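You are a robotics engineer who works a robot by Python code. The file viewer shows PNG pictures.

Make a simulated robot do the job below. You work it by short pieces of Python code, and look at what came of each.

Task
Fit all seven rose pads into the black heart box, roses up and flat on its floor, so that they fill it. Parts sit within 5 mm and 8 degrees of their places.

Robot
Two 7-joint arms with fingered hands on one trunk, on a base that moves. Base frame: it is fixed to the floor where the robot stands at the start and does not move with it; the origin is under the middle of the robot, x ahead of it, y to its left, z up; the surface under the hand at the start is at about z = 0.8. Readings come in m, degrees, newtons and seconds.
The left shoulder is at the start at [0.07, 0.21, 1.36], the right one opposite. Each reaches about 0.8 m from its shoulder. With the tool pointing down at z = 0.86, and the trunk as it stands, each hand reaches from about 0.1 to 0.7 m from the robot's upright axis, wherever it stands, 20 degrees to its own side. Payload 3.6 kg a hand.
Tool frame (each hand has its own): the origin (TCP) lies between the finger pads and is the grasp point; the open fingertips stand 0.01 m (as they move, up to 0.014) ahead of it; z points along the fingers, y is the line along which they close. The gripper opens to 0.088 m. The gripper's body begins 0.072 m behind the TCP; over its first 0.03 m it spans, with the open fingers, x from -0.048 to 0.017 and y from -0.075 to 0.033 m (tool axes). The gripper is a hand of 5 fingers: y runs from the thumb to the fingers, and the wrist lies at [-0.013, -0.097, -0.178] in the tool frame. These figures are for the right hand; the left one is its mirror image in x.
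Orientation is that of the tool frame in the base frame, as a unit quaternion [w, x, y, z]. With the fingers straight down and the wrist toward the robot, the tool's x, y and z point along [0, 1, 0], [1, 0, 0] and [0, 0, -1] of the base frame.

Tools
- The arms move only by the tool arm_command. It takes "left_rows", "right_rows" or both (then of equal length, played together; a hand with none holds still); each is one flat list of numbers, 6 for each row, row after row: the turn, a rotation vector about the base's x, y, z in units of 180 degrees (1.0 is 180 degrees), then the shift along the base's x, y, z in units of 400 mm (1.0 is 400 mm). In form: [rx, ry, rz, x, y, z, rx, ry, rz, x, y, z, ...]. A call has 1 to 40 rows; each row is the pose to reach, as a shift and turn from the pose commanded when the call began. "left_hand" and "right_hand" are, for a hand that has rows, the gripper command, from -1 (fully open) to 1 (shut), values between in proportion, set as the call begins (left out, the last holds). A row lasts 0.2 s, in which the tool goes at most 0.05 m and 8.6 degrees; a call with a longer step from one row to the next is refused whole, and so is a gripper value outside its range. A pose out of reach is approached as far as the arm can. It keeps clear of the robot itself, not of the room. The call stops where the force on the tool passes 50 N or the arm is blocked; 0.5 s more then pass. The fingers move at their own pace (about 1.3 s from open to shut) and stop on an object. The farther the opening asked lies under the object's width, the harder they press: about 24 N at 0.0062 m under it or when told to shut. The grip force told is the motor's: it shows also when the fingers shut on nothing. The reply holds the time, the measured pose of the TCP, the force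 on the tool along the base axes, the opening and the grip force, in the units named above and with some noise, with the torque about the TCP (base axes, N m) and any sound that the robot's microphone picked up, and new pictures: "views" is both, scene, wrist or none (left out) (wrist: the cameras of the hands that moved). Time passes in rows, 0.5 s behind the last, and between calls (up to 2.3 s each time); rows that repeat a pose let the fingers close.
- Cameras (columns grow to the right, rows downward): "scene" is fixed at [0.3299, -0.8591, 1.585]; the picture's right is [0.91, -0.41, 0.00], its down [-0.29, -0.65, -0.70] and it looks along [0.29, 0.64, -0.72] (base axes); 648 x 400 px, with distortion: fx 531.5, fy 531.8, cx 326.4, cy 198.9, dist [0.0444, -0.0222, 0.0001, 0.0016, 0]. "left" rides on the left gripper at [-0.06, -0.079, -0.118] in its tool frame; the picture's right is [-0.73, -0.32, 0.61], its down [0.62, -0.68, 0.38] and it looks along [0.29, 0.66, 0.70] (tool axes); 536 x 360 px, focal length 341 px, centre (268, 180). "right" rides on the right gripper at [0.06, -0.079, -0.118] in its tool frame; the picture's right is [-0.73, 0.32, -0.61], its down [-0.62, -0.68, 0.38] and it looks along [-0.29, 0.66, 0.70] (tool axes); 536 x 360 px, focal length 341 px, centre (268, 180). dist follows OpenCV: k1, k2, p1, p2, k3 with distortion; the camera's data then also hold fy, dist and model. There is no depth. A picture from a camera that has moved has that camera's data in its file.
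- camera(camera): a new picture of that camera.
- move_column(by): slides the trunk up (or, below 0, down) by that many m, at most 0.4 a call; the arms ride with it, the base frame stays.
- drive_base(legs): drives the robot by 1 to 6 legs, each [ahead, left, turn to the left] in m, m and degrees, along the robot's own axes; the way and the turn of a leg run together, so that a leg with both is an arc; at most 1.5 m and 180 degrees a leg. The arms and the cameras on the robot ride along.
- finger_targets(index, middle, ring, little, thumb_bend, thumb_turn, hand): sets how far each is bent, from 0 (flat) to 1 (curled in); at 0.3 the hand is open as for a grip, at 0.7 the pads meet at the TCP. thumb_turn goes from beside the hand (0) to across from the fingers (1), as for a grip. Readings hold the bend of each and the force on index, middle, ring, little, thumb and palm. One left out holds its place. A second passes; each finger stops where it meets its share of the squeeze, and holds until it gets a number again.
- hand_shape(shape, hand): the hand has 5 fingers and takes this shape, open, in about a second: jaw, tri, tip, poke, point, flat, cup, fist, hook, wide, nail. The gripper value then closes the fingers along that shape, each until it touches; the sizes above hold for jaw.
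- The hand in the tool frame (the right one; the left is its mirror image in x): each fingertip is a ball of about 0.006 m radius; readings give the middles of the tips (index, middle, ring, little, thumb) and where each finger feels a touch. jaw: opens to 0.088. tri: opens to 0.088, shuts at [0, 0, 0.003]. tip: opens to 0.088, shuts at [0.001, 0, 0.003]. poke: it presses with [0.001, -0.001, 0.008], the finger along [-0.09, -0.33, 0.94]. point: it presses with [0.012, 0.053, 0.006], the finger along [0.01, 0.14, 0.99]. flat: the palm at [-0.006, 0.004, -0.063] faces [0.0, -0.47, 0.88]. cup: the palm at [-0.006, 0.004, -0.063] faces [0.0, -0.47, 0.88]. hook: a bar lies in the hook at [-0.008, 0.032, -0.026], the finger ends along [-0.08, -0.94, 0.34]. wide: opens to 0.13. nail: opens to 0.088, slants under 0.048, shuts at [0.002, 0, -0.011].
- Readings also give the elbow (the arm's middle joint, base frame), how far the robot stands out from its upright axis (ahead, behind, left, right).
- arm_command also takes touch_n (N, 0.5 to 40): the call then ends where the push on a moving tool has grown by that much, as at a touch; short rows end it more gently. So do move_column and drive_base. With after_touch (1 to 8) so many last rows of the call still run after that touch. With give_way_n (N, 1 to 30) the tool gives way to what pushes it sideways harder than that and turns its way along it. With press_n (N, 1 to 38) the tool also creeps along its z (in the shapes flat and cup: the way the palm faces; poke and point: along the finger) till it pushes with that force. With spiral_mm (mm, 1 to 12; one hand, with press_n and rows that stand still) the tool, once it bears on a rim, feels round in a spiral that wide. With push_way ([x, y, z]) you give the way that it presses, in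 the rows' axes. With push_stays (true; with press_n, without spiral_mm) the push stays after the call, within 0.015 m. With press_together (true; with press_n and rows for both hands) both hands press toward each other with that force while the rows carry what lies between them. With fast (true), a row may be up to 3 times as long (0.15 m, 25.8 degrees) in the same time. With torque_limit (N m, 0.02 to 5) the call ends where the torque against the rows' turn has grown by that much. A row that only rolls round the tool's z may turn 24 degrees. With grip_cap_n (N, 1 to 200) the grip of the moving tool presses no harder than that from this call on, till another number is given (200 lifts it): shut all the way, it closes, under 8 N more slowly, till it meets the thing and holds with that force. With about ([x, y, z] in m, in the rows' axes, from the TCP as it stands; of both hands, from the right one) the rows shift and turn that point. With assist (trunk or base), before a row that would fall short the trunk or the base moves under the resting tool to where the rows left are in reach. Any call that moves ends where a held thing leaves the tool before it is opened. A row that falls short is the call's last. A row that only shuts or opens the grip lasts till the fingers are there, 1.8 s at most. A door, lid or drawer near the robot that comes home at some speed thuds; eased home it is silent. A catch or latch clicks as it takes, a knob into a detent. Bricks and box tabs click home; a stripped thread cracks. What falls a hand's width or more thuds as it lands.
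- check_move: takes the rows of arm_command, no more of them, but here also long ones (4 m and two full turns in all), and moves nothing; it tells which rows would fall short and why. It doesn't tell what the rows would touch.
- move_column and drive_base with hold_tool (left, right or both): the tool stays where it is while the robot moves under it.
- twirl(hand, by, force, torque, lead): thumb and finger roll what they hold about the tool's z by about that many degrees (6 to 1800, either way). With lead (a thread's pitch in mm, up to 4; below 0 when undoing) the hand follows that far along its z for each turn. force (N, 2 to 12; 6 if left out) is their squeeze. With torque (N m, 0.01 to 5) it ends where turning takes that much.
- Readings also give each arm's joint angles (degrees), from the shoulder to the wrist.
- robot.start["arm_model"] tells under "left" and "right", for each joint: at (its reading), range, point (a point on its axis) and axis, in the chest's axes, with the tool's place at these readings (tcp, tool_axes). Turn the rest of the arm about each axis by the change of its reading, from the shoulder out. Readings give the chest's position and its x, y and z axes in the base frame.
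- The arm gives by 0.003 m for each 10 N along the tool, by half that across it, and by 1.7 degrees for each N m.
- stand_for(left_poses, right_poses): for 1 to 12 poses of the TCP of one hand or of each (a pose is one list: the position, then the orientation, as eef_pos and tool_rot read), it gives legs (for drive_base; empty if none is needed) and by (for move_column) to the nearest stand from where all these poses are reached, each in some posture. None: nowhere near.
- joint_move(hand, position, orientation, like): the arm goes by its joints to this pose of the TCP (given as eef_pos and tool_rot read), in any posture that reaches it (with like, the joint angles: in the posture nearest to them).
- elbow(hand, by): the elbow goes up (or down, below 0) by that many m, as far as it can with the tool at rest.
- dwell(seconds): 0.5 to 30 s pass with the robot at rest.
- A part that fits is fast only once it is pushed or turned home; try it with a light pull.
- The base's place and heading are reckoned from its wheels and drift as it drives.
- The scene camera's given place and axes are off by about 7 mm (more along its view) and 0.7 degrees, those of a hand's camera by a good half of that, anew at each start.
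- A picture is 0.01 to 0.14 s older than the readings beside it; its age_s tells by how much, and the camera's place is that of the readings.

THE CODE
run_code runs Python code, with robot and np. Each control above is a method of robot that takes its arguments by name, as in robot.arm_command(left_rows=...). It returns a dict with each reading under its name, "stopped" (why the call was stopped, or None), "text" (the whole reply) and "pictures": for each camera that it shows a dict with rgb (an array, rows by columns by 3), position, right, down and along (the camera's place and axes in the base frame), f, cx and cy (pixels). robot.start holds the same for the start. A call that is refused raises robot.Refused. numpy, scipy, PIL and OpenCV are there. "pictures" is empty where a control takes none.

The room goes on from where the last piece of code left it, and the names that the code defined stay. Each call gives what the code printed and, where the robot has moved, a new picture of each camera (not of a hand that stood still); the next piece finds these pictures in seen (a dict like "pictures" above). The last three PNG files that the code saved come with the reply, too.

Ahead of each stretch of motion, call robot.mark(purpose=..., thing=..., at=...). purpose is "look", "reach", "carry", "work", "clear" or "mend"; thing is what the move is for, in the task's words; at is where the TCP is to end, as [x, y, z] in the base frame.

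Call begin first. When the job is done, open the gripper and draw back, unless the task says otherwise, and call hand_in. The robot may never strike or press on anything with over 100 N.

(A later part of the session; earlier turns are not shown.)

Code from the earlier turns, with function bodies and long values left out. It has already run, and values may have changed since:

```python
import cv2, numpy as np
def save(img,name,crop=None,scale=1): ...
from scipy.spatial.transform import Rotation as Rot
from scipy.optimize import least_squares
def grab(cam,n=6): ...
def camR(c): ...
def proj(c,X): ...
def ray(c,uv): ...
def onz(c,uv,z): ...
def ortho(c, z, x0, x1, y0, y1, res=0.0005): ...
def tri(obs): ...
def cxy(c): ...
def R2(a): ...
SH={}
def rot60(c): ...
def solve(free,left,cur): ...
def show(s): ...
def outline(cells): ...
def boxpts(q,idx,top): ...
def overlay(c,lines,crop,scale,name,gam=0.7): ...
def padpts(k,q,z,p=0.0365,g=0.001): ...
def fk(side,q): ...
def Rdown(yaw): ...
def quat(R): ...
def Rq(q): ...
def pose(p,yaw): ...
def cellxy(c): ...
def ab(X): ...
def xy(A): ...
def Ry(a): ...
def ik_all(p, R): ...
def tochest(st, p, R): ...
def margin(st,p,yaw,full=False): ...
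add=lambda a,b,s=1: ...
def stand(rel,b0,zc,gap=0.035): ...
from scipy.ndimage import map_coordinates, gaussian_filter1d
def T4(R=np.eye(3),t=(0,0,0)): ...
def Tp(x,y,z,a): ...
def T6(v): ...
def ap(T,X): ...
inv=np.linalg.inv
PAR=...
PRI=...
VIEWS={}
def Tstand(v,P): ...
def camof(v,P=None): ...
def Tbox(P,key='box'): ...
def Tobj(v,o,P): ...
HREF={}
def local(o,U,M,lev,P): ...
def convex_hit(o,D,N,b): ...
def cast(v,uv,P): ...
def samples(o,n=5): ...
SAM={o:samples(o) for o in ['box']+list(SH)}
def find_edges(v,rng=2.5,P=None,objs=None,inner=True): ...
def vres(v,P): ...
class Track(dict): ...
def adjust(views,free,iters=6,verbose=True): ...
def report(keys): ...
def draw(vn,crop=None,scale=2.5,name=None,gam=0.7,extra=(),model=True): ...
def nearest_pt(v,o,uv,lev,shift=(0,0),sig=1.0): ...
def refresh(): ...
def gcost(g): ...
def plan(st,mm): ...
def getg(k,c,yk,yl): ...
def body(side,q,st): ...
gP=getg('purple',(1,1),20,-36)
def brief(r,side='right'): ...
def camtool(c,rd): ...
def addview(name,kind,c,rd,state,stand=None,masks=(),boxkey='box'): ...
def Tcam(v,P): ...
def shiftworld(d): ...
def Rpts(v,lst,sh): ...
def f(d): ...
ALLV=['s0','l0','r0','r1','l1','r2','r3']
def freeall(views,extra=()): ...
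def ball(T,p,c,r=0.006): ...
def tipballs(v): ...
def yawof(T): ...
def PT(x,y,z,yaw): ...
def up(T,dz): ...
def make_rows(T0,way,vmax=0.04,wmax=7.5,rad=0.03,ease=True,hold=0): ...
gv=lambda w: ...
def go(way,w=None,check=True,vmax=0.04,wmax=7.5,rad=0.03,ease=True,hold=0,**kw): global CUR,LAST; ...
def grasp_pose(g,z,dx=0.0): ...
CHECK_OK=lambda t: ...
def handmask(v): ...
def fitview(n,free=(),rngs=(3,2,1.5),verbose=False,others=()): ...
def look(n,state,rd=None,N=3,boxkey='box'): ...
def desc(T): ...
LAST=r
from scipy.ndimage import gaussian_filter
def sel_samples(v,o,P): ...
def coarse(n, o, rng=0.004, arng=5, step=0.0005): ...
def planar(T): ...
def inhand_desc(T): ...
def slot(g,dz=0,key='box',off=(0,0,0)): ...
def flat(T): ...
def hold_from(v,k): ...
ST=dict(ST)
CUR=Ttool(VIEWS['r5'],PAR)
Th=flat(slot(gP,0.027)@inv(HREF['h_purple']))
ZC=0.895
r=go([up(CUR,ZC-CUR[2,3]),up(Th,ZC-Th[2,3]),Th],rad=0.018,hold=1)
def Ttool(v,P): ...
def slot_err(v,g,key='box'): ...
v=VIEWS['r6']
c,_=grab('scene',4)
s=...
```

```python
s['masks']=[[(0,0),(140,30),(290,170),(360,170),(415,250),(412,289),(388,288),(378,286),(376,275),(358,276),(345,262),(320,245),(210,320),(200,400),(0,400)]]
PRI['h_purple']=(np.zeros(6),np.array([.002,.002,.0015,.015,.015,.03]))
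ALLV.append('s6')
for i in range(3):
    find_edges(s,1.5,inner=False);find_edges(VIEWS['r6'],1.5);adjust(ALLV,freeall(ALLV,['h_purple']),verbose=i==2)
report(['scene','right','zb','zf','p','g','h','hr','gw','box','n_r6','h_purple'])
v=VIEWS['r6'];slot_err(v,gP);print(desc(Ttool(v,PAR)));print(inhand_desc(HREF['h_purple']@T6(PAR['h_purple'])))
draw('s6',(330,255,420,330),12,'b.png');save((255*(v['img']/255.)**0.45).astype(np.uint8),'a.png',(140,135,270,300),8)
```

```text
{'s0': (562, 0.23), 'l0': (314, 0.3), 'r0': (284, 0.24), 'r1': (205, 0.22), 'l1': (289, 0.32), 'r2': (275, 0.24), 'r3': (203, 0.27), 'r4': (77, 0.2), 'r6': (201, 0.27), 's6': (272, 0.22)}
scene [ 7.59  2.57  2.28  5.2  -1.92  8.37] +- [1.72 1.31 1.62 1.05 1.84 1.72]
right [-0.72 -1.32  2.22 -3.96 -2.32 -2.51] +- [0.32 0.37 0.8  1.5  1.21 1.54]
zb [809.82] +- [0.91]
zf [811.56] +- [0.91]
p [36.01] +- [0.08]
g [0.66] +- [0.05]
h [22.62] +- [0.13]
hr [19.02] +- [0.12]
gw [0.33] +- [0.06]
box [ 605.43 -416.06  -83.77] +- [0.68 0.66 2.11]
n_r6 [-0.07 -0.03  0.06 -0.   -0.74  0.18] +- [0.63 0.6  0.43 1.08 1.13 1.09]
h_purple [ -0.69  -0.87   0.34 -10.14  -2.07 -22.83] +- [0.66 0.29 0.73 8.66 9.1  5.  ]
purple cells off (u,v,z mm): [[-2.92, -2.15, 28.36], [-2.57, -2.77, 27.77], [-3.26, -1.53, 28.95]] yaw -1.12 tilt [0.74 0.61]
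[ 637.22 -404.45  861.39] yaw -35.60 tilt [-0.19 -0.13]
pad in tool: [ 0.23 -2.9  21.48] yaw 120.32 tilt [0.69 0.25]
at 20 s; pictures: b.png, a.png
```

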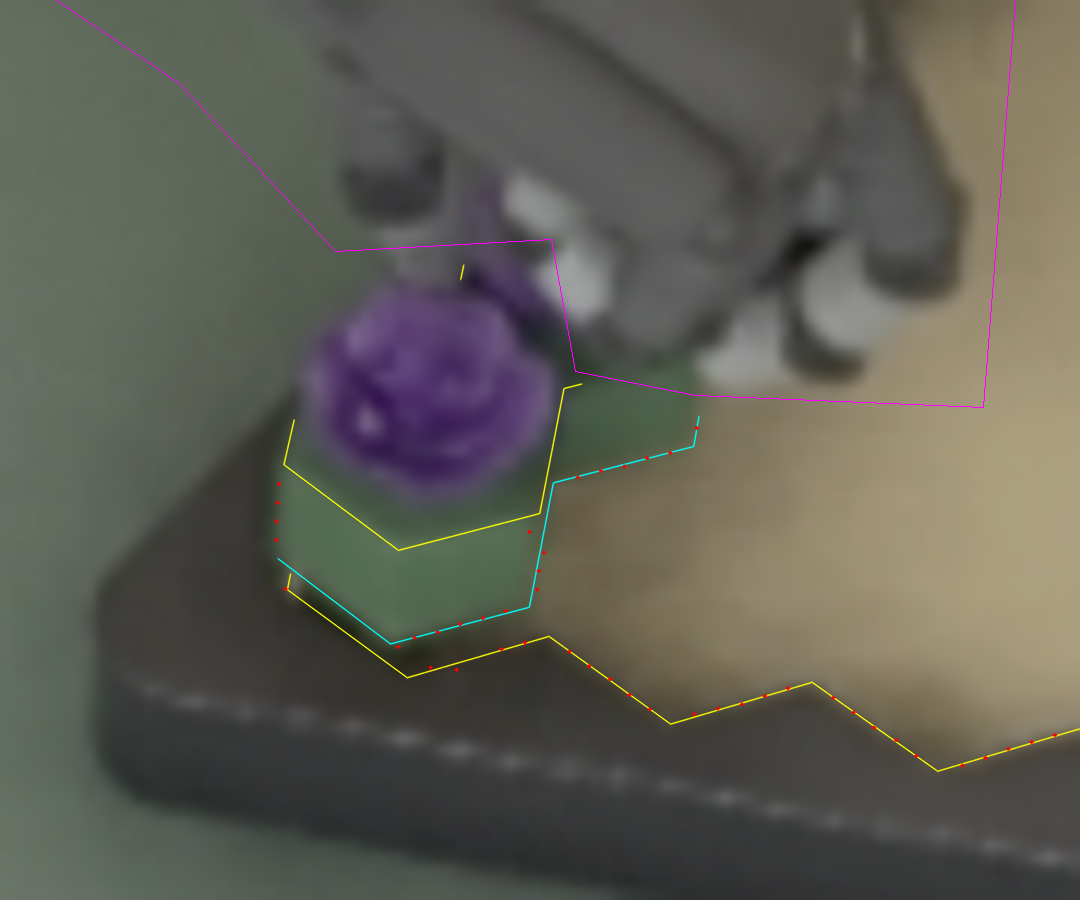

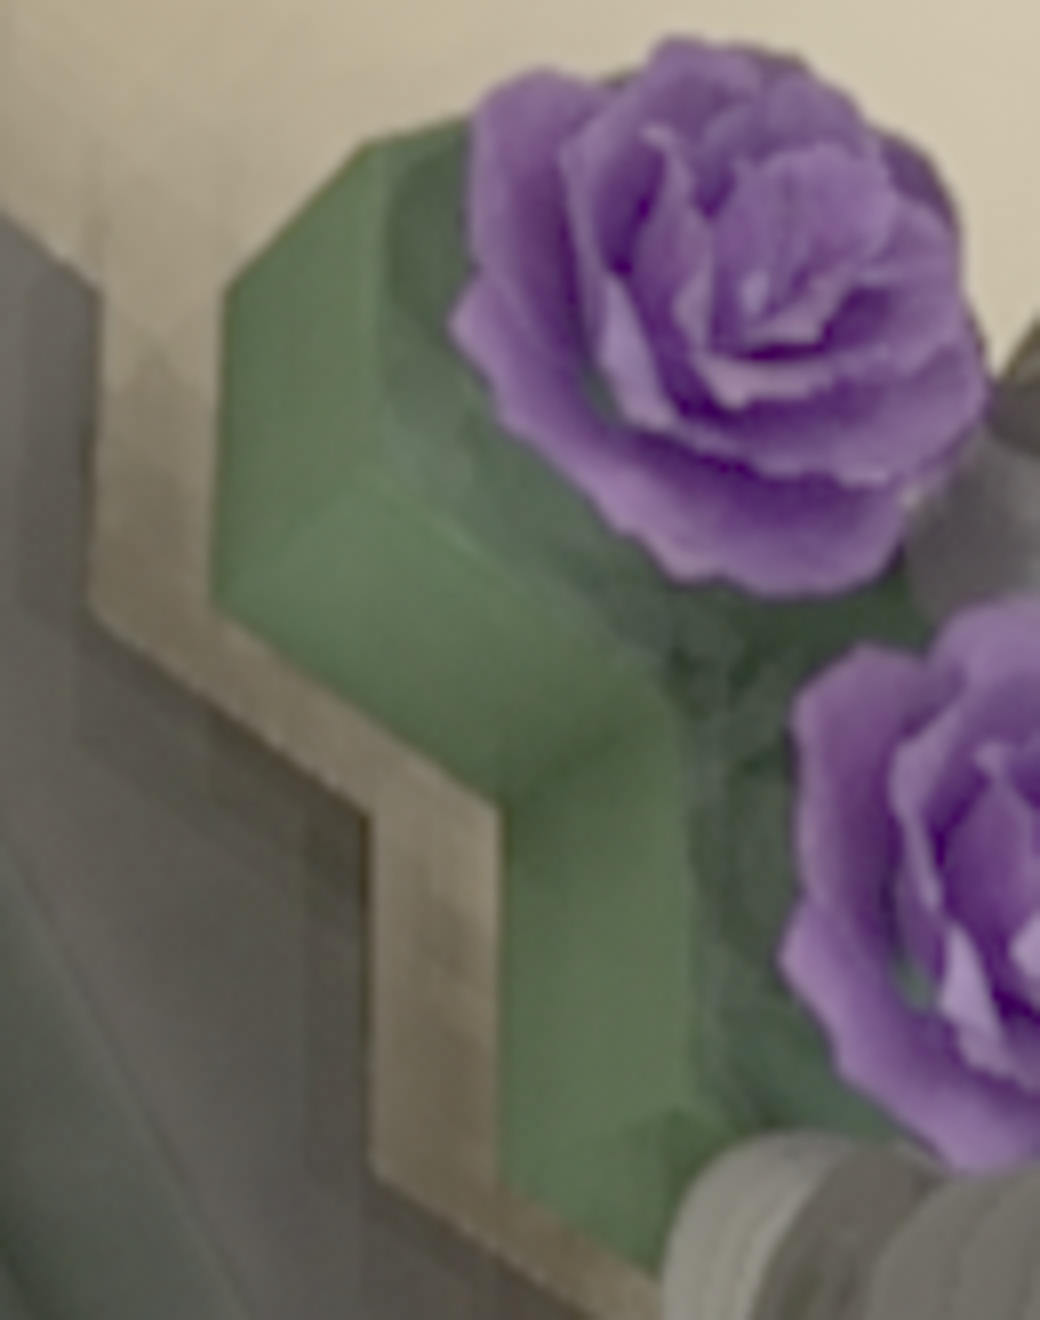

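```python
def corrected(v,g,zbot,off=(0,0,0),key='box'):
    # tool pose that puts the held pad's mid-height outline on its slot; the tool's tilt is kept
    Tt=Ttool(v,PAR);A=Tobj(v,g['k'],PAR);B=slot(g,0,key,off);C=np.c_[cxy(SH[g['k']])*0.036,np.full(len(SH[g['k']]),0.004)]
    a,b=ap(A,C),ap(B,C);ma,mb=a.mean(0),b.mean(0);a0,b0=a-ma,b-mb
    th=np.arctan2((a0[:,0]*b0[:,1]-a0[:,1]*b0[:,0]).sum(),(a0[:,:2]*b0[:,:2]).sum())
    return T4(t=(mb[0],mb[1],mb[2]+zbot))@Tp(0,0,0,th)@T4(t=-ma)@Tt
def rows_list(T0,Ts):
    return [float(x) for T in Ts for x in np.r_[Rot.from_matrix(T[:3,:3]@T0[:3,:3].T).as_rotvec()/np.pi,(T[:3,3]-T0[:3,3])/0.4]]
def run(Ts,w=None,**kw):
    global CUR,LAST
    if w is not None: kw['right_hand']=gv(w)
    r=robot.arm_command(right_rows=rows_list(CUR,Ts),**kw);LAST=r;CUR=Ts[-1].copy();brief(r)
    return r
v=VIEWS['r6'];CUR=Ttool(v,PAR);T0=corrected(v,gP,0.0,(0.0003,-0.0001,0));print(desc(T0))
robot.mark(purpose='carry',thing='purple rose pad',at=[float(x) for x in up(T0,0.007)[:3,3]])
r=run([up(T0,z/1000) for z in (26.5,24.5,22.5,21,19.5,18,16.5,14.5,12,9.5,8,7)],touch_n=3)
v=look('r7',ST);fitview('r7',['h_purple']);slot_err(v,gP);print(desc(Ttool(v,PAR)));print(inhand_desc(HREF['h_purple']@T6(PAR['h_purple'])))
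draw('r7',(60,60,360,360),4,'a.png',gam=0.5);
```

```text
[ 640.58 -402.68  833.03] yaw -34.47 tilt [-0.19 -0.13]
t 22.4 stop stopped in row 9 (right hand): the force on the tool changed by as much as was asked; the commanded pose now lies on the row's line, as far along as the tool got pos [0.6414, -0.4015, 0.8502] yaw -34.72 tilt [-0.41 -0.21] F [-0.1, -1.5, -0.5] T [-0.09, 0.02, -0.11] w 0.0248 grip 12.4 ff [10.3, 8.5, 0.1, 0.0, 15.7, 0.0] q [-51.4, 35.1, 42.3, 111.3, 17.1, -70.4, 74.9] elbow [0.2973, -0.4853, 1.0827] chest z 1.2499
    ['right_touch: [[0.0082, 0.0158, 0.0054], [-0.0059, 0.0158, 0.0071], -, -, [-0.0002, -0.0171, 0.0012]]', "right joints allow a turn about the tool's z of: [10.0, -170.0]", "stopped in row 9 (right hand): the force on the tool changed by as much as was asked; the commanded pose now lies on the row's line, as far along as the tool got"]
{'r7': (160, 0.28)}
purple cells off (u,v,z mm): [[0.14, -0.04, 15.35], [-0.07, 0.3, 15.1], [0.34, -0.39, 15.6]] yaw 0.64 tilt [0.34 0.2 ]
[ 640.12 -402.1   849.21] yaw -34.72 tilt [-0.28 -0.11]
pad in tool: [ 0.05 -2.3  22.31] yaw 119.44 tilt [0.1  0.03]
at 22 s; pictures: scene, right, a.png
```

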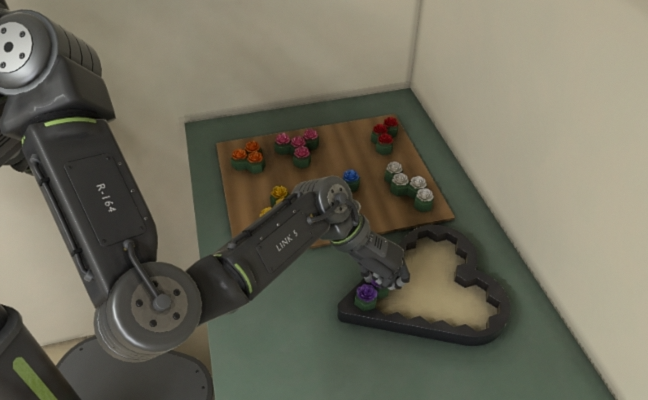

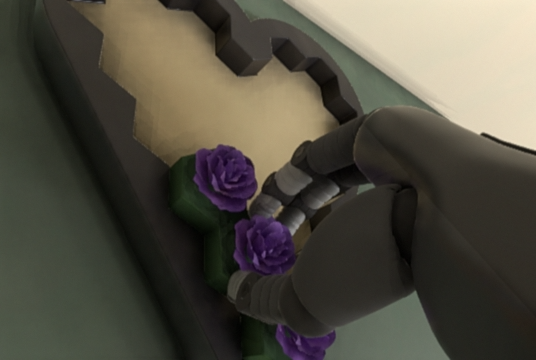

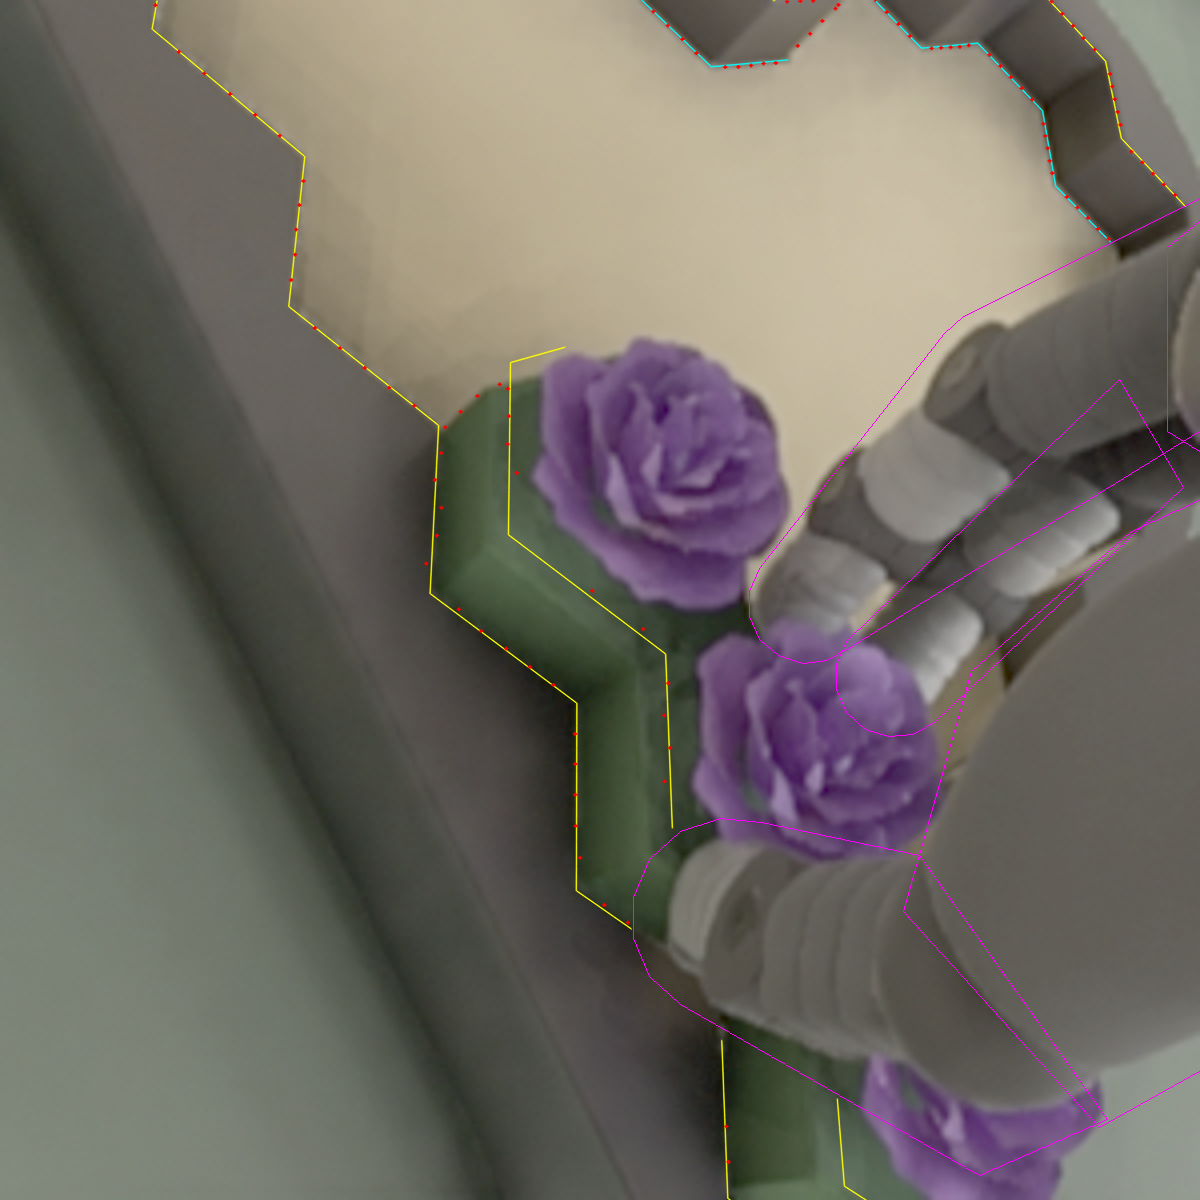

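```python
print(LAST['text'])
c,_=grab('scene',4);s=addview('s7','scene',c,LAST,ST,masks=[[(0,0),(140,30),(290,170),(360,170),(415,250),(412,293),(390,292),(380,290),(378,279),(358,280),(345,262),(320,245),(210,320),(200,400),(0,400)]]);s['toolview']='r7'
draw('s7',(330,255,420,330),12,'b.png');save((255*(s['img']/255.)**0.6).astype(np.uint8),'c.png',(330,255,420,330),12)
save((255*(v['img']/255.)**0.45).astype(np.uint8),'a.png',(150,130,350,360),6)
```

```text
t: 22.4
left_eef_pos: [0.2155, 0.0297, 0.8088]
left_tool_rot: [0.138, 0.39, 0.899, -0.146]
left_ft_force: [-0.1, 0.7, 0.2]
left_ft_torque: [-0.01, 0.01, 0.01]
left_gripper_width: 0.0875
left_grasp_force: 0.0
left_shape: jaw
left_bend: [0.3, 0.3, 0.3, 0.3, 0.3, 0.97]
left_finger forces: [0.0, 0.0, 0.0, 0.1, 0.0, 0.0]
left_fingertips: [[-0.0055, 0.0492, 0.002], [0.0092, 0.0503, 0.0028], [0.0241, 0.0495, 0.0002], [0.0359, 0.0477, -0.0167], [-0.0002, -0.05, 0.0007]]
left_joint angles: [-34.7, 4.3, -30.3, 128.1, -5.3, -62.2, 25.4]
left_elbow: [-0.1631, -0.0665, 0.985]
right_eef_pos: [0.6414, -0.4015, 0.8502]
right_tool_rot: [0.0, 0.886, 0.464, -0.004]
right_ft_force: [-0.1, -1.5, -0.5]
right_ft_torque: [-0.09, 0.02, -0.11]
right_gripper_width: 0.0248
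right_grasp_force: 12.4
right_shape: tri
right_bend: [0.6, 0.59, 1.0, 1.0, 0.58, 1.0]
right_finger forces: [10.3, 8.5, 0.1, 0.0, 15.7, 0.0]
right_fingertips: [[0.0068, 0.0172, 0.0027], [-0.0082, 0.0175, 0.0034], [-0.0209, -0.0036, -0.0555], [-0.0311, -0.0051, -0.059], [-0.0001, -0.0193, 0.0017]]
right_touch: [[0.0082, 0.0158, 0.0054], [-0.0059, 0.0158, 0.0071], -, -, [-0.0002, -0.0171, 0.0012]]
right_joint angles: [-51.4, 35.1, 42.3, 111.3, 17.1, -70.4, 74.9]
right_elbow: [0.2973, -0.4853, 1.0827]
right joints allow a turn about the tool's z of: [10.0, -170.0]
trunk travel left (down, up): [-0.785, 0.155]
robot x, y, heading: [0.0591, -0.1469, 49.6]
stands out: [0.304, 0.267, 0.287, 0.66]
chest position: [0.0602, -0.1468, 1.2499]
chest axes: [[0.6497, 0.7602, 0.0005], [-0.7602, 0.6497, 0.0019], [0.0011, -0.0016, 1.0]]
stopped in row 9 (right hand): the force on the tool changed by as much as was asked; the commanded pose now lies on the row's line, as far along as the tool got
at 22 s; pictures: b.png, c.png, a.png
```

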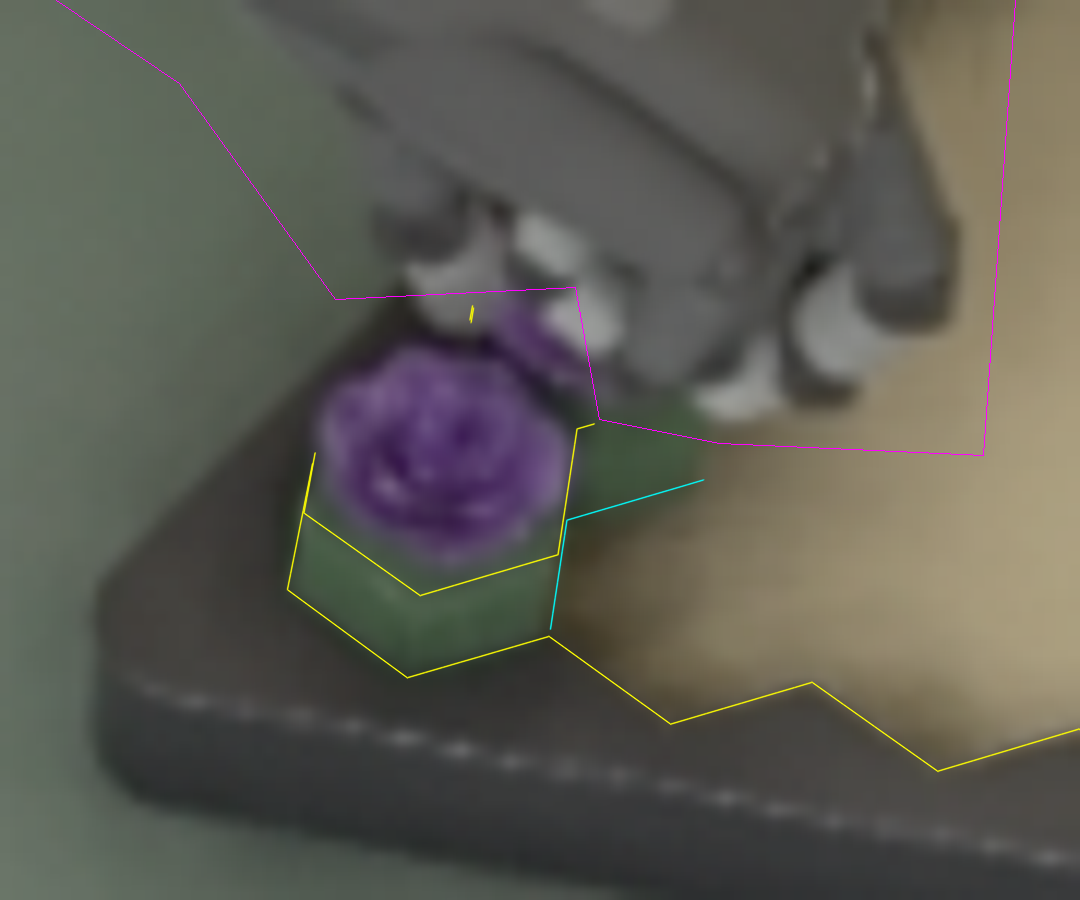

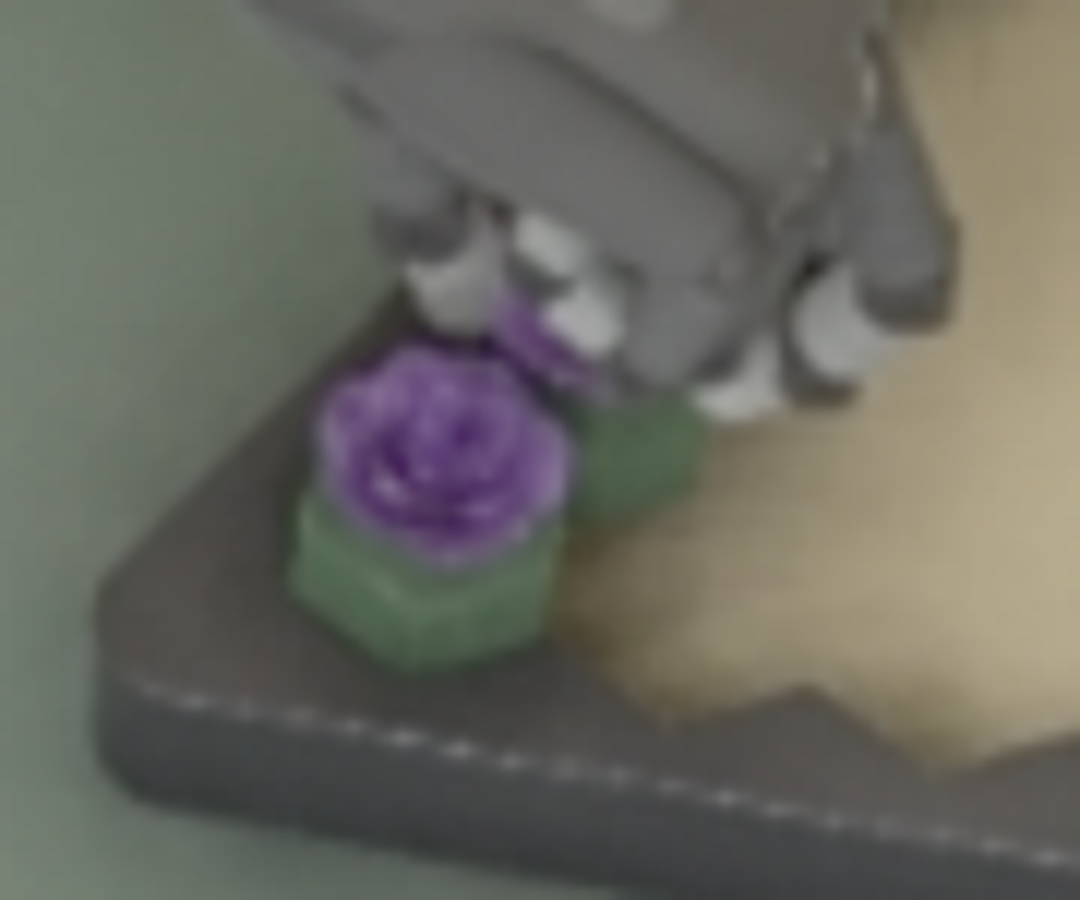

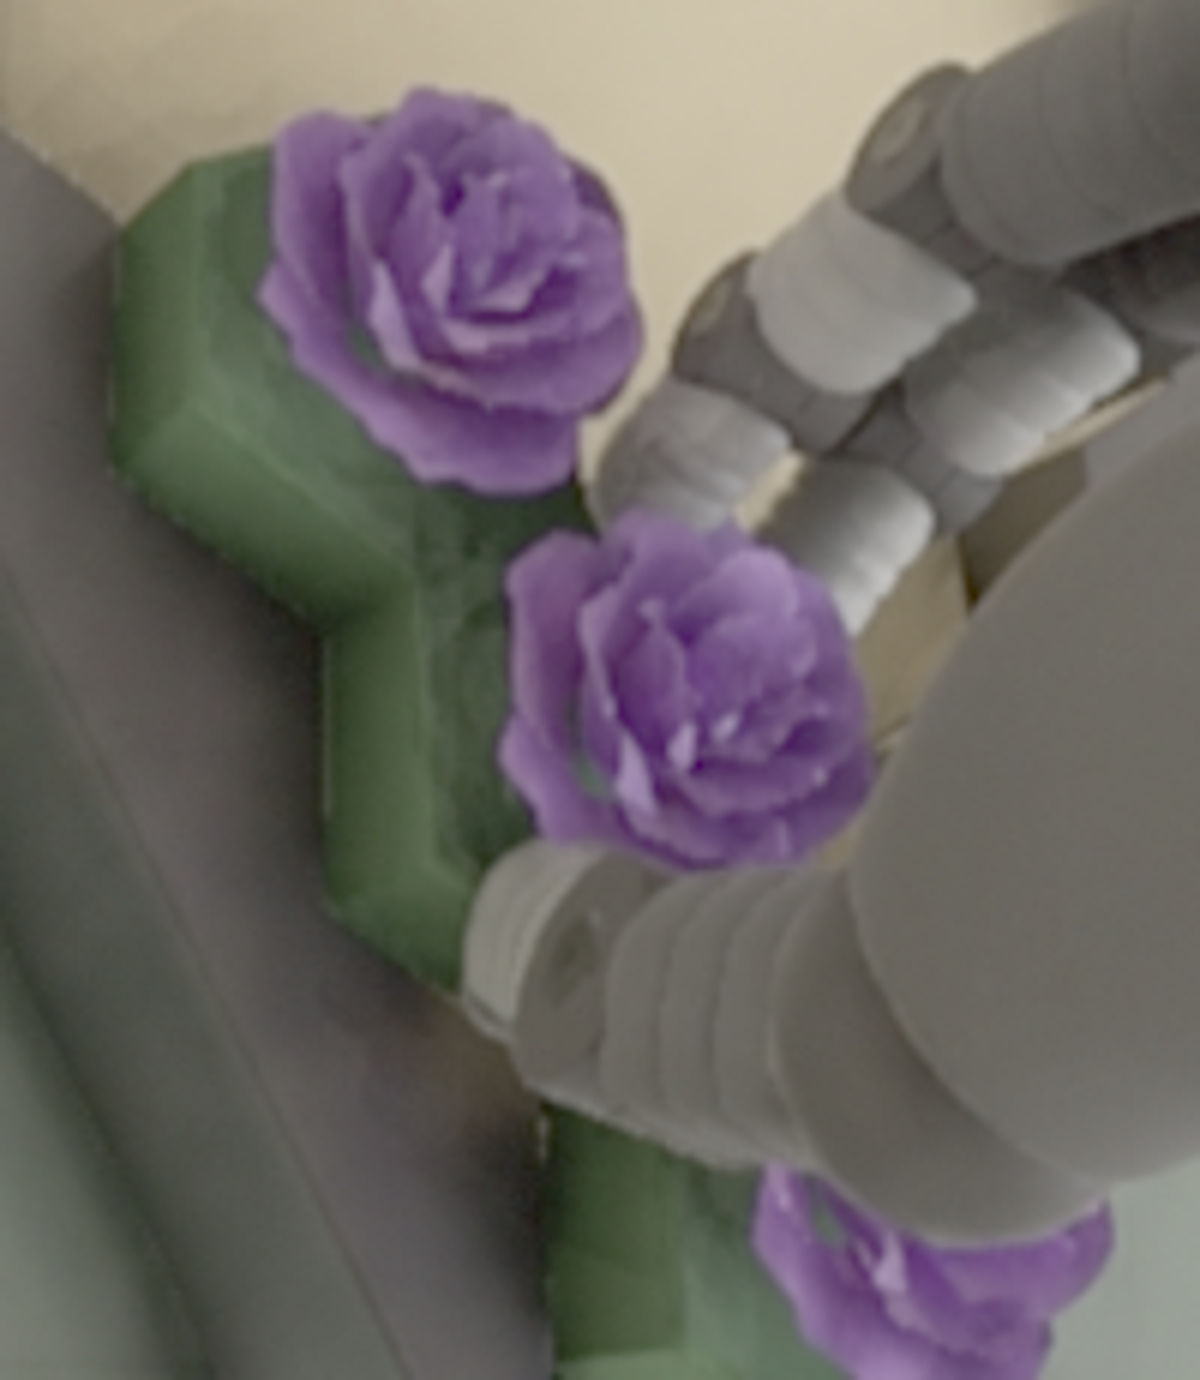

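```python
def rose_track(va,vb,k,Ta,Tb0,zr=0.031,show=True):
    # photometric 6-DOF alignment of pad k's roses from view va (pose Ta) to view vb
    ca,cb=camof(va),camof(vb);g=np.arange(-0.019,0.0191,0.0005);X,Y=np.meshgrid(g,g);m=X**2+Y**2<0.019**2;pts=[];rid=[]
    for i,C in enumerate(cxy(SH[k])*0.036): pts.append(np.c_[X[m]+C[0],Y[m]+C[1],zr-0.004*((X[m]**2+Y[m]**2)/0.016**2-0.5)]);rid+= [i]*m.sum()
    pts=np.vstack(pts);rid=np.array(rid);uv=proj(ca,ap(Ta,pts));hm=np.zeros((360,536),np.uint8)
    for pl in va['masks']+vb['masks']: cv2.fillPoly(hm,[np.array(pl,np.int32)],1)
    ok=(uv[:,0]>3)&(uv[:,0]<533)&(uv[:,1]>3)&(uv[:,1]<354);pts,uv,rid=pts[ok],uv[ok],rid[ok];ok=hm[uv[:,1].astype(int),uv[:,0].astype(int)]==0;pts,uv,rid=pts[ok],uv[ok],rid[ok]
    def feat(I,s):
        L=np.log(I+8);f=[L[...,0]-L[...,1],L[...,2]-L[...,1]];l=L.mean(2);f.append((l-gaussian_filter(l,5))*0.8);return [gaussian_filter(x,s) for x in f]
    x=np.zeros(6);c0=np.r_[cxy(SH[k]).mean(0)*0.036,0.03]
    mk=lambda x:Tb0@T4(t=c0)@T6(x)@T4(t=-c0)
    for s in (4,2,1):
        A=np.concatenate([map_coordinates(f,[uv[:,1]-.5,uv[:,0]-.5],order=1) for f in feat(va['img'],s)]);Fb=feat(vb['img'],s)
        def f(x):
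            q=proj(cb,ap(mk(x),pts));return np.concatenate([map_coordinates(F,[q[:,1]-.5,q[:,0]-.5],order=1,mode='nearest') for F in Fb])-A
        so=least_squares(f,x,x_scale=[.001]*3+[.02]*3,diff_step=None,loss='soft_l1',f_scale=0.05);x=so.x
    if show: print('rose fit rms',np.std(so.fun).round(3),np.bincount(rid))
    return mk(x)
adjust(ALLV,freeall(ALLV,['h_purple']),verbose=False)
v6,v7=VIEWS['r6'],VIEWS['r7'];H6=inv(Ttool(v6,PAR))@Tobj(v6,'purple',PAR);print(inhand_desc(H6))
T=rose_track(v6,VIEWS['r5'],'purple',Tobj(v6,'purple',PAR),Ttool(VIEWS['r5'],PAR)@H6);print('r5',inhand_desc(inv(Ttool(VIEWS['r5'],PAR))@T))
T=rose_track(v6,v7,'purple',Tobj(v6,'purple',PAR),Ttool(v7,PAR)@H6);print('r7',inhand_desc(inv(Ttool(v7,PAR))@T))
HREF['h2_purple']=inv(Ttool(v7,PAR))@T;PAR['h2_purple']=np.zeros(6);PRI['h2_purple']=(np.zeros(6),np.array([.002,.002,.002,.03,.03,.03]))
v7['state']['purple']='h2_purple';s['state']['purple']='h2_purple';slot_err(v7,gP);v7['E']=None
draw('s7',(330,255,420,330),12,'b.png');draw('r7',(150,130,350,360),6,'a.png',gam=0.5,extra=tipballs(v7));
```

```text
pad in tool: [ 0.23 -2.9  21.48] yaw 120.32 tilt [0.69 0.25]
rose fit rms 0.084 [2301 4174  347]
r5 pad in tool: [ 0.38 -1.89 20.88] yaw 119.55 tilt [ 0.35 -0.72]
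rose fit rms 0.077 [1877 4166  347]
r7 pad in tool: [ 0.39 -3.11 26.71] yaw 120.35 tilt [-0.69  2.47]
purple cells off (u,v,z mm): [[-0.41, 0.64, 10.96], [-0.35, 0.51, 10.35], [-0.48, 0.77, 11.56]] yaw -0.28 tilt [ 2.07 -1.7 ]
at 22 s; pictures: b.png, a.png
```

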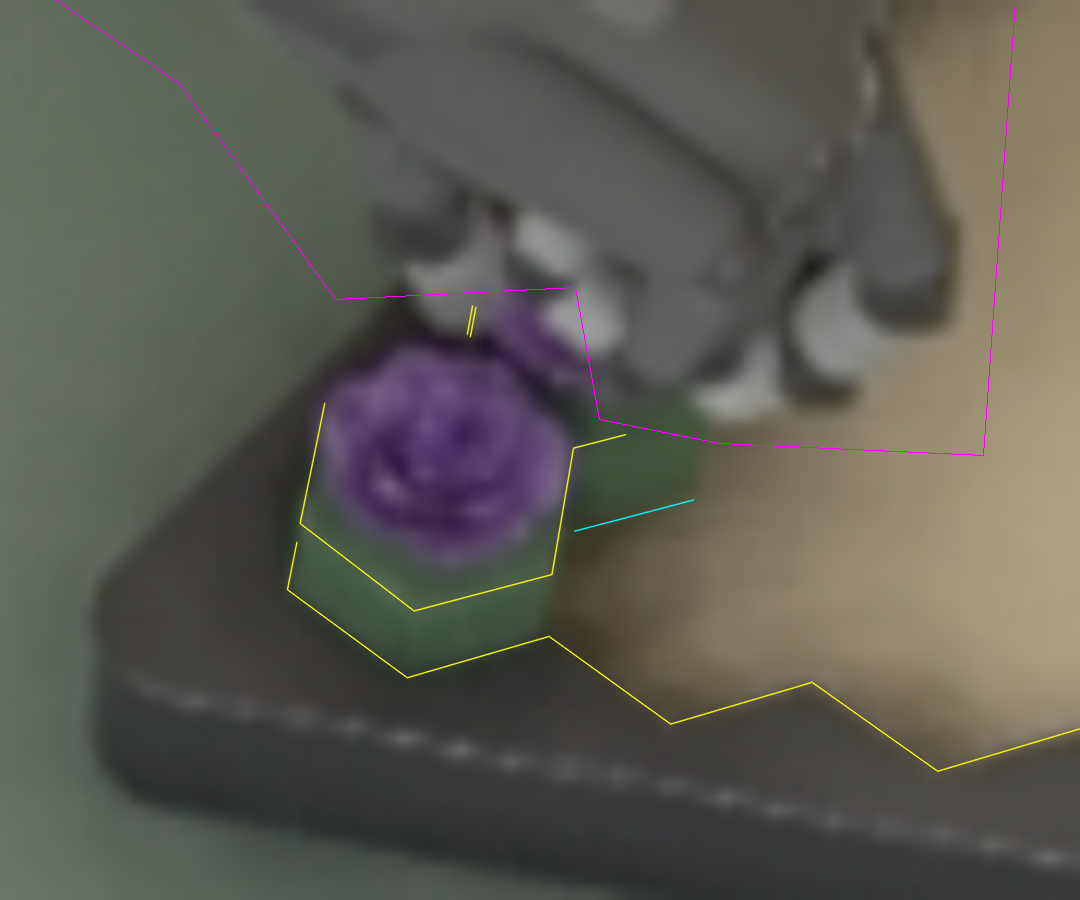

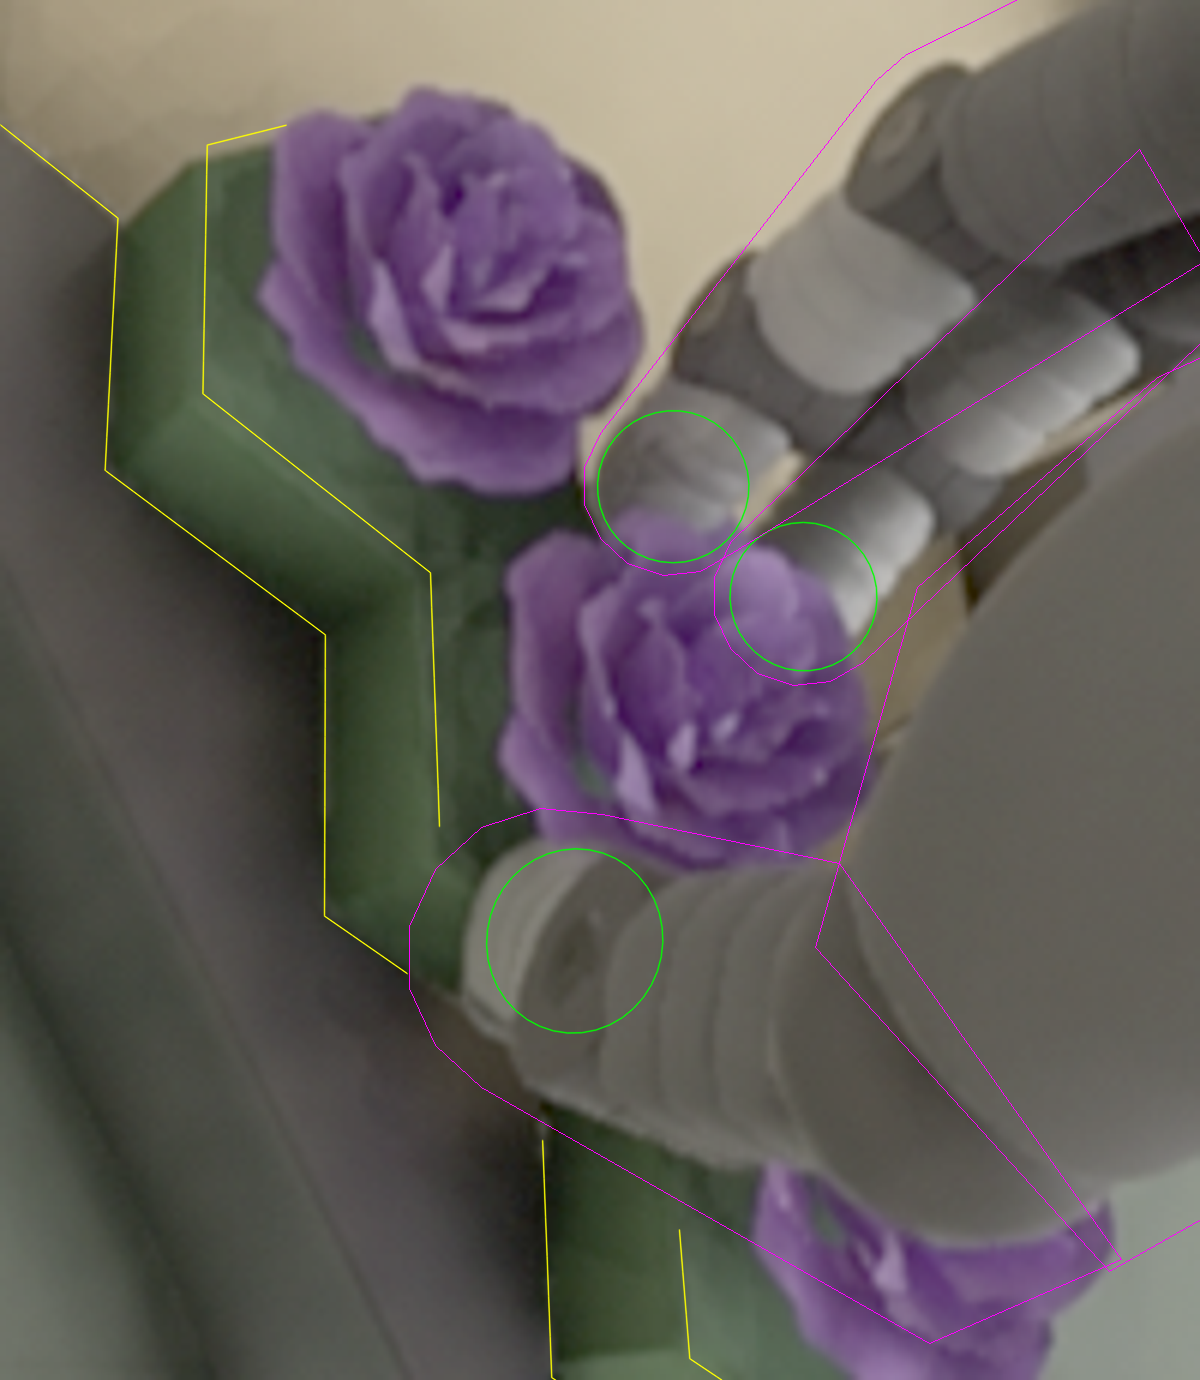

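```python
CUR=Ttool(v7,PAR)
Tb=Tbox(PAR);sh=Tb[:3,:3]@np.array([0.0003,-0.0003,0])
T1=T4(t=sh)@CUR
robot.mark(purpose='carry',thing='purple rose pad',at=[float(x) for x in up(T1,-0.011)[:3,3]])
r=run([up(T1,-z/1000) for z in (1.5,3,4.5,6,7.5,8.7,9.7,10.5,11.2)],touch_n=3.5);print(r['right_fingertips'])
ST2=dict(ST);ST2['purple']='h2_purple'
v=look('r8',ST2);find_edges(v,3,objs=['box']);adjust(['r8'],['n_r8']);print(desc(Ttool(v,PAR)))
T=rose_track(v6,v,'purple',Tobj(v6,'purple',PAR),Tobj(v,'purple',PAR));print('r8',inhand_desc(inv(Ttool(v,PAR))@T))
HREF['h3_purple']=inv(Ttool(v,PAR))@T;PAR['h3_purple']=np.zeros(6);v['state']['purple']='h3_purple';slot_err(v,gP)
draw('r8',(100,100,360,360),4.5,'a.png',gam=0.5,extra=tipballs(v));
```

```text
t 23.8 stop stopped in row 4 (right hand): the force on the tool changed by as much as was asked; the commanded pose now lies on the row's line, as far along as the tool got pos [0.6418, -0.401, 0.8474] yaw -34.72 tilt [-0.36 -0.06] F [0.2, -1.9, -0.6] T [-0.07, 0.03, -0.08] w 0.0254 grip 11.6 ff [10.3, 8.0, 0.1, 0.0, 16.1, 0.2] q [-51.0, 35.0, 42.0, 110.8, 16.8, -70.0, 74.8] elbow [0.2962, -0.4847, 1.0811] chest z 1.2499
    ['right_touch: [[0.0075, 0.0153, 0.0052], [-0.0059, 0.0157, 0.0075], -, -, [-0.0001, -0.0175, 0.0012]]', "right joints allow a turn about the tool's z of: [10.0, -50.0]", "stopped in row 4 (right hand): the force on the tool changed by as much as was asked; the commanded pose now lies on the row's line, as far along as the tool got"]
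[[0.0068, 0.0172, 0.0027], [-0.0082, 0.0175, 0.0034], [-0.0209, -0.0036, -0.0555], [-0.0311, -0.0051, -0.059], [-0.0001, -0.0193, 0.0017]]
{'r8': (138, 0.28)}
[ 641.05 -402.4   846.39] yaw -34.72 tilt [-0.26 -0.19]
rose fit rms 0.092 [1877 4166  347]
r8 pad in tool: [ 0.44 -3.03 26.77] yaw 120.36 tilt [-1.08  2.24]
purple cells off (u,v,z mm): [[0.65, 0.38, 8.07], [0.73, 0.24, 7.74], [0.57, 0.53, 8.39]] yaw -0.29 tilt [ 1.65 -1.85]
at 24 s; pictures: scene, a.png
```

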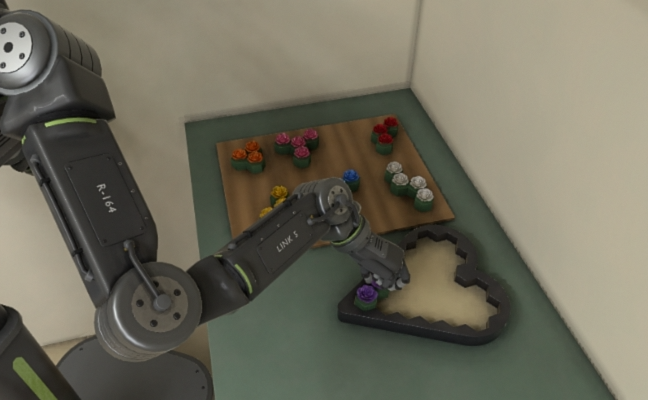

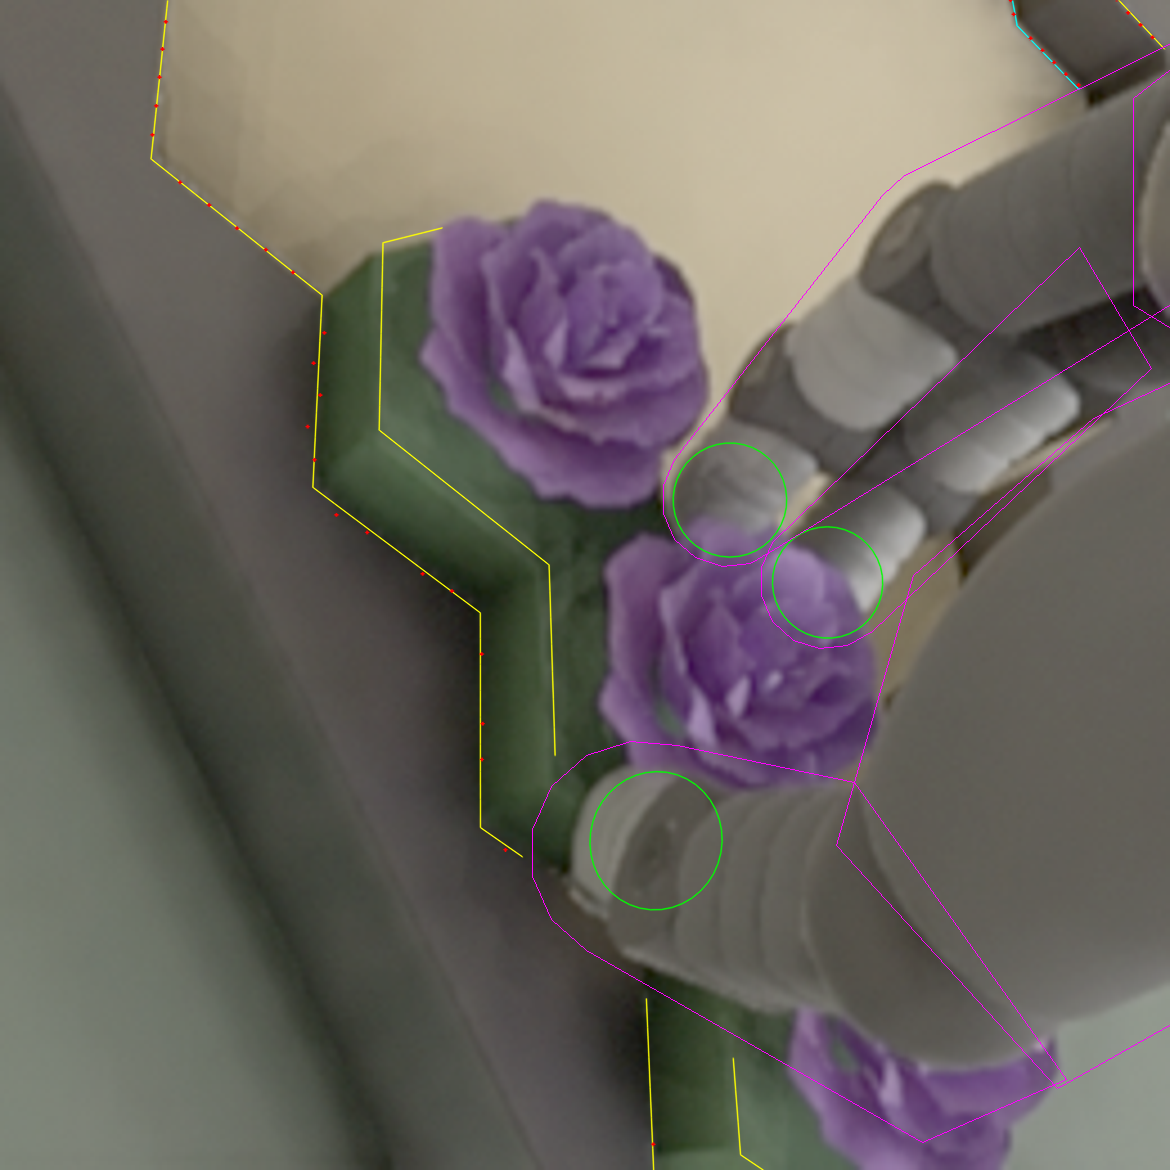

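```python
CUR=Ttool(v,PAR)
T1=T4(t=Tb[:3,:3]@np.array([0.0,-0.0007,0]))@CUR
r=run([up(T1,-z/1000) for z in (0.3,1.8,3.3,4.8,6.2,7.4,8.4,9.2)],touch_n=4.5);print(r['right_fingertips'])
ST2['purple']='h3_purple'
v=look('r9',ST2);find_edges(v,3,objs=['box']);adjust(['r9'],['n_r9']);print(desc(Ttool(v,PAR)))
T=rose_track(v6,v,'purple',Tobj(v6,'purple',PAR),Tobj(v,'purple',PAR));print('r9',inhand_desc(inv(Ttool(v,PAR))@T))
HREF['h4_purple']=inv(Ttool(v,PAR))@T;PAR['h4_purple']=np.zeros(6);v['state']['purple']='h4_purple';slot_err(v,gP)
draw('r9',(100,100,360,360),4.5,'a.png',gam=0.5,extra=tipballs(v));
```

```text
t 26.0 stop stopped in row 8 (right hand): the force on the tool changed by as much as was asked; the commanded pose now lies on the row's line, as far along as the tool got pos [0.6418, -0.4016, 0.8413] yaw -34.56 tilt [-0.2  -0.11] F [-0.3, -1.4, 0.0] T [-0.01, -0.04, 0.0] w 0.0253 grip 11.9 ff [9.3, 7.2, 0.1, 0.1, 15.7, 0.1] q [-50.4, 34.8, 41.3, 109.8, 16.2, -69.1, 74.7] elbow [0.2954, -0.4824, 1.077] chest z 1.2499
    ['right_touch: [[0.0068, 0.0163, 0.0048], [-0.0061, 0.0165, 0.0073], -, -, [-0.0003, -0.0167, 0.0018]]', "right joints allow a turn about the tool's z of: [10.0, -50.0]", "stopped in row 8 (right hand): the force on the tool changed by as much as was asked; the commanded pose now lies on the row's line, as far along as the tool got"]
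[[0.0068, 0.0172, 0.0027], [-0.0082, 0.0175, 0.0034], [-0.0209, -0.0036, -0.0555], [-0.0311, -0.0051, -0.059], [-0.0001, -0.0193, 0.0017]]
{'r9': (124, 0.3)}
[ 640.97 -402.61  840.36] yaw -34.59 tilt [-0.09 -0.07]
rose fit rms 0.119 [1877 4166  347]
r9 pad in tool: [ 0.6  -3.07 26.78] yaw 120.67 tilt [-1.38  2.19]
purple cells off (u,v,z mm): [[0.7, 0.38, 2.02], [0.84, 0.13, 1.99], [0.56, 0.63, 2.05]] yaw -0.46 tilt [ 1.3  -2.21]
at 26 s; pictures: scene, right, a.png
```

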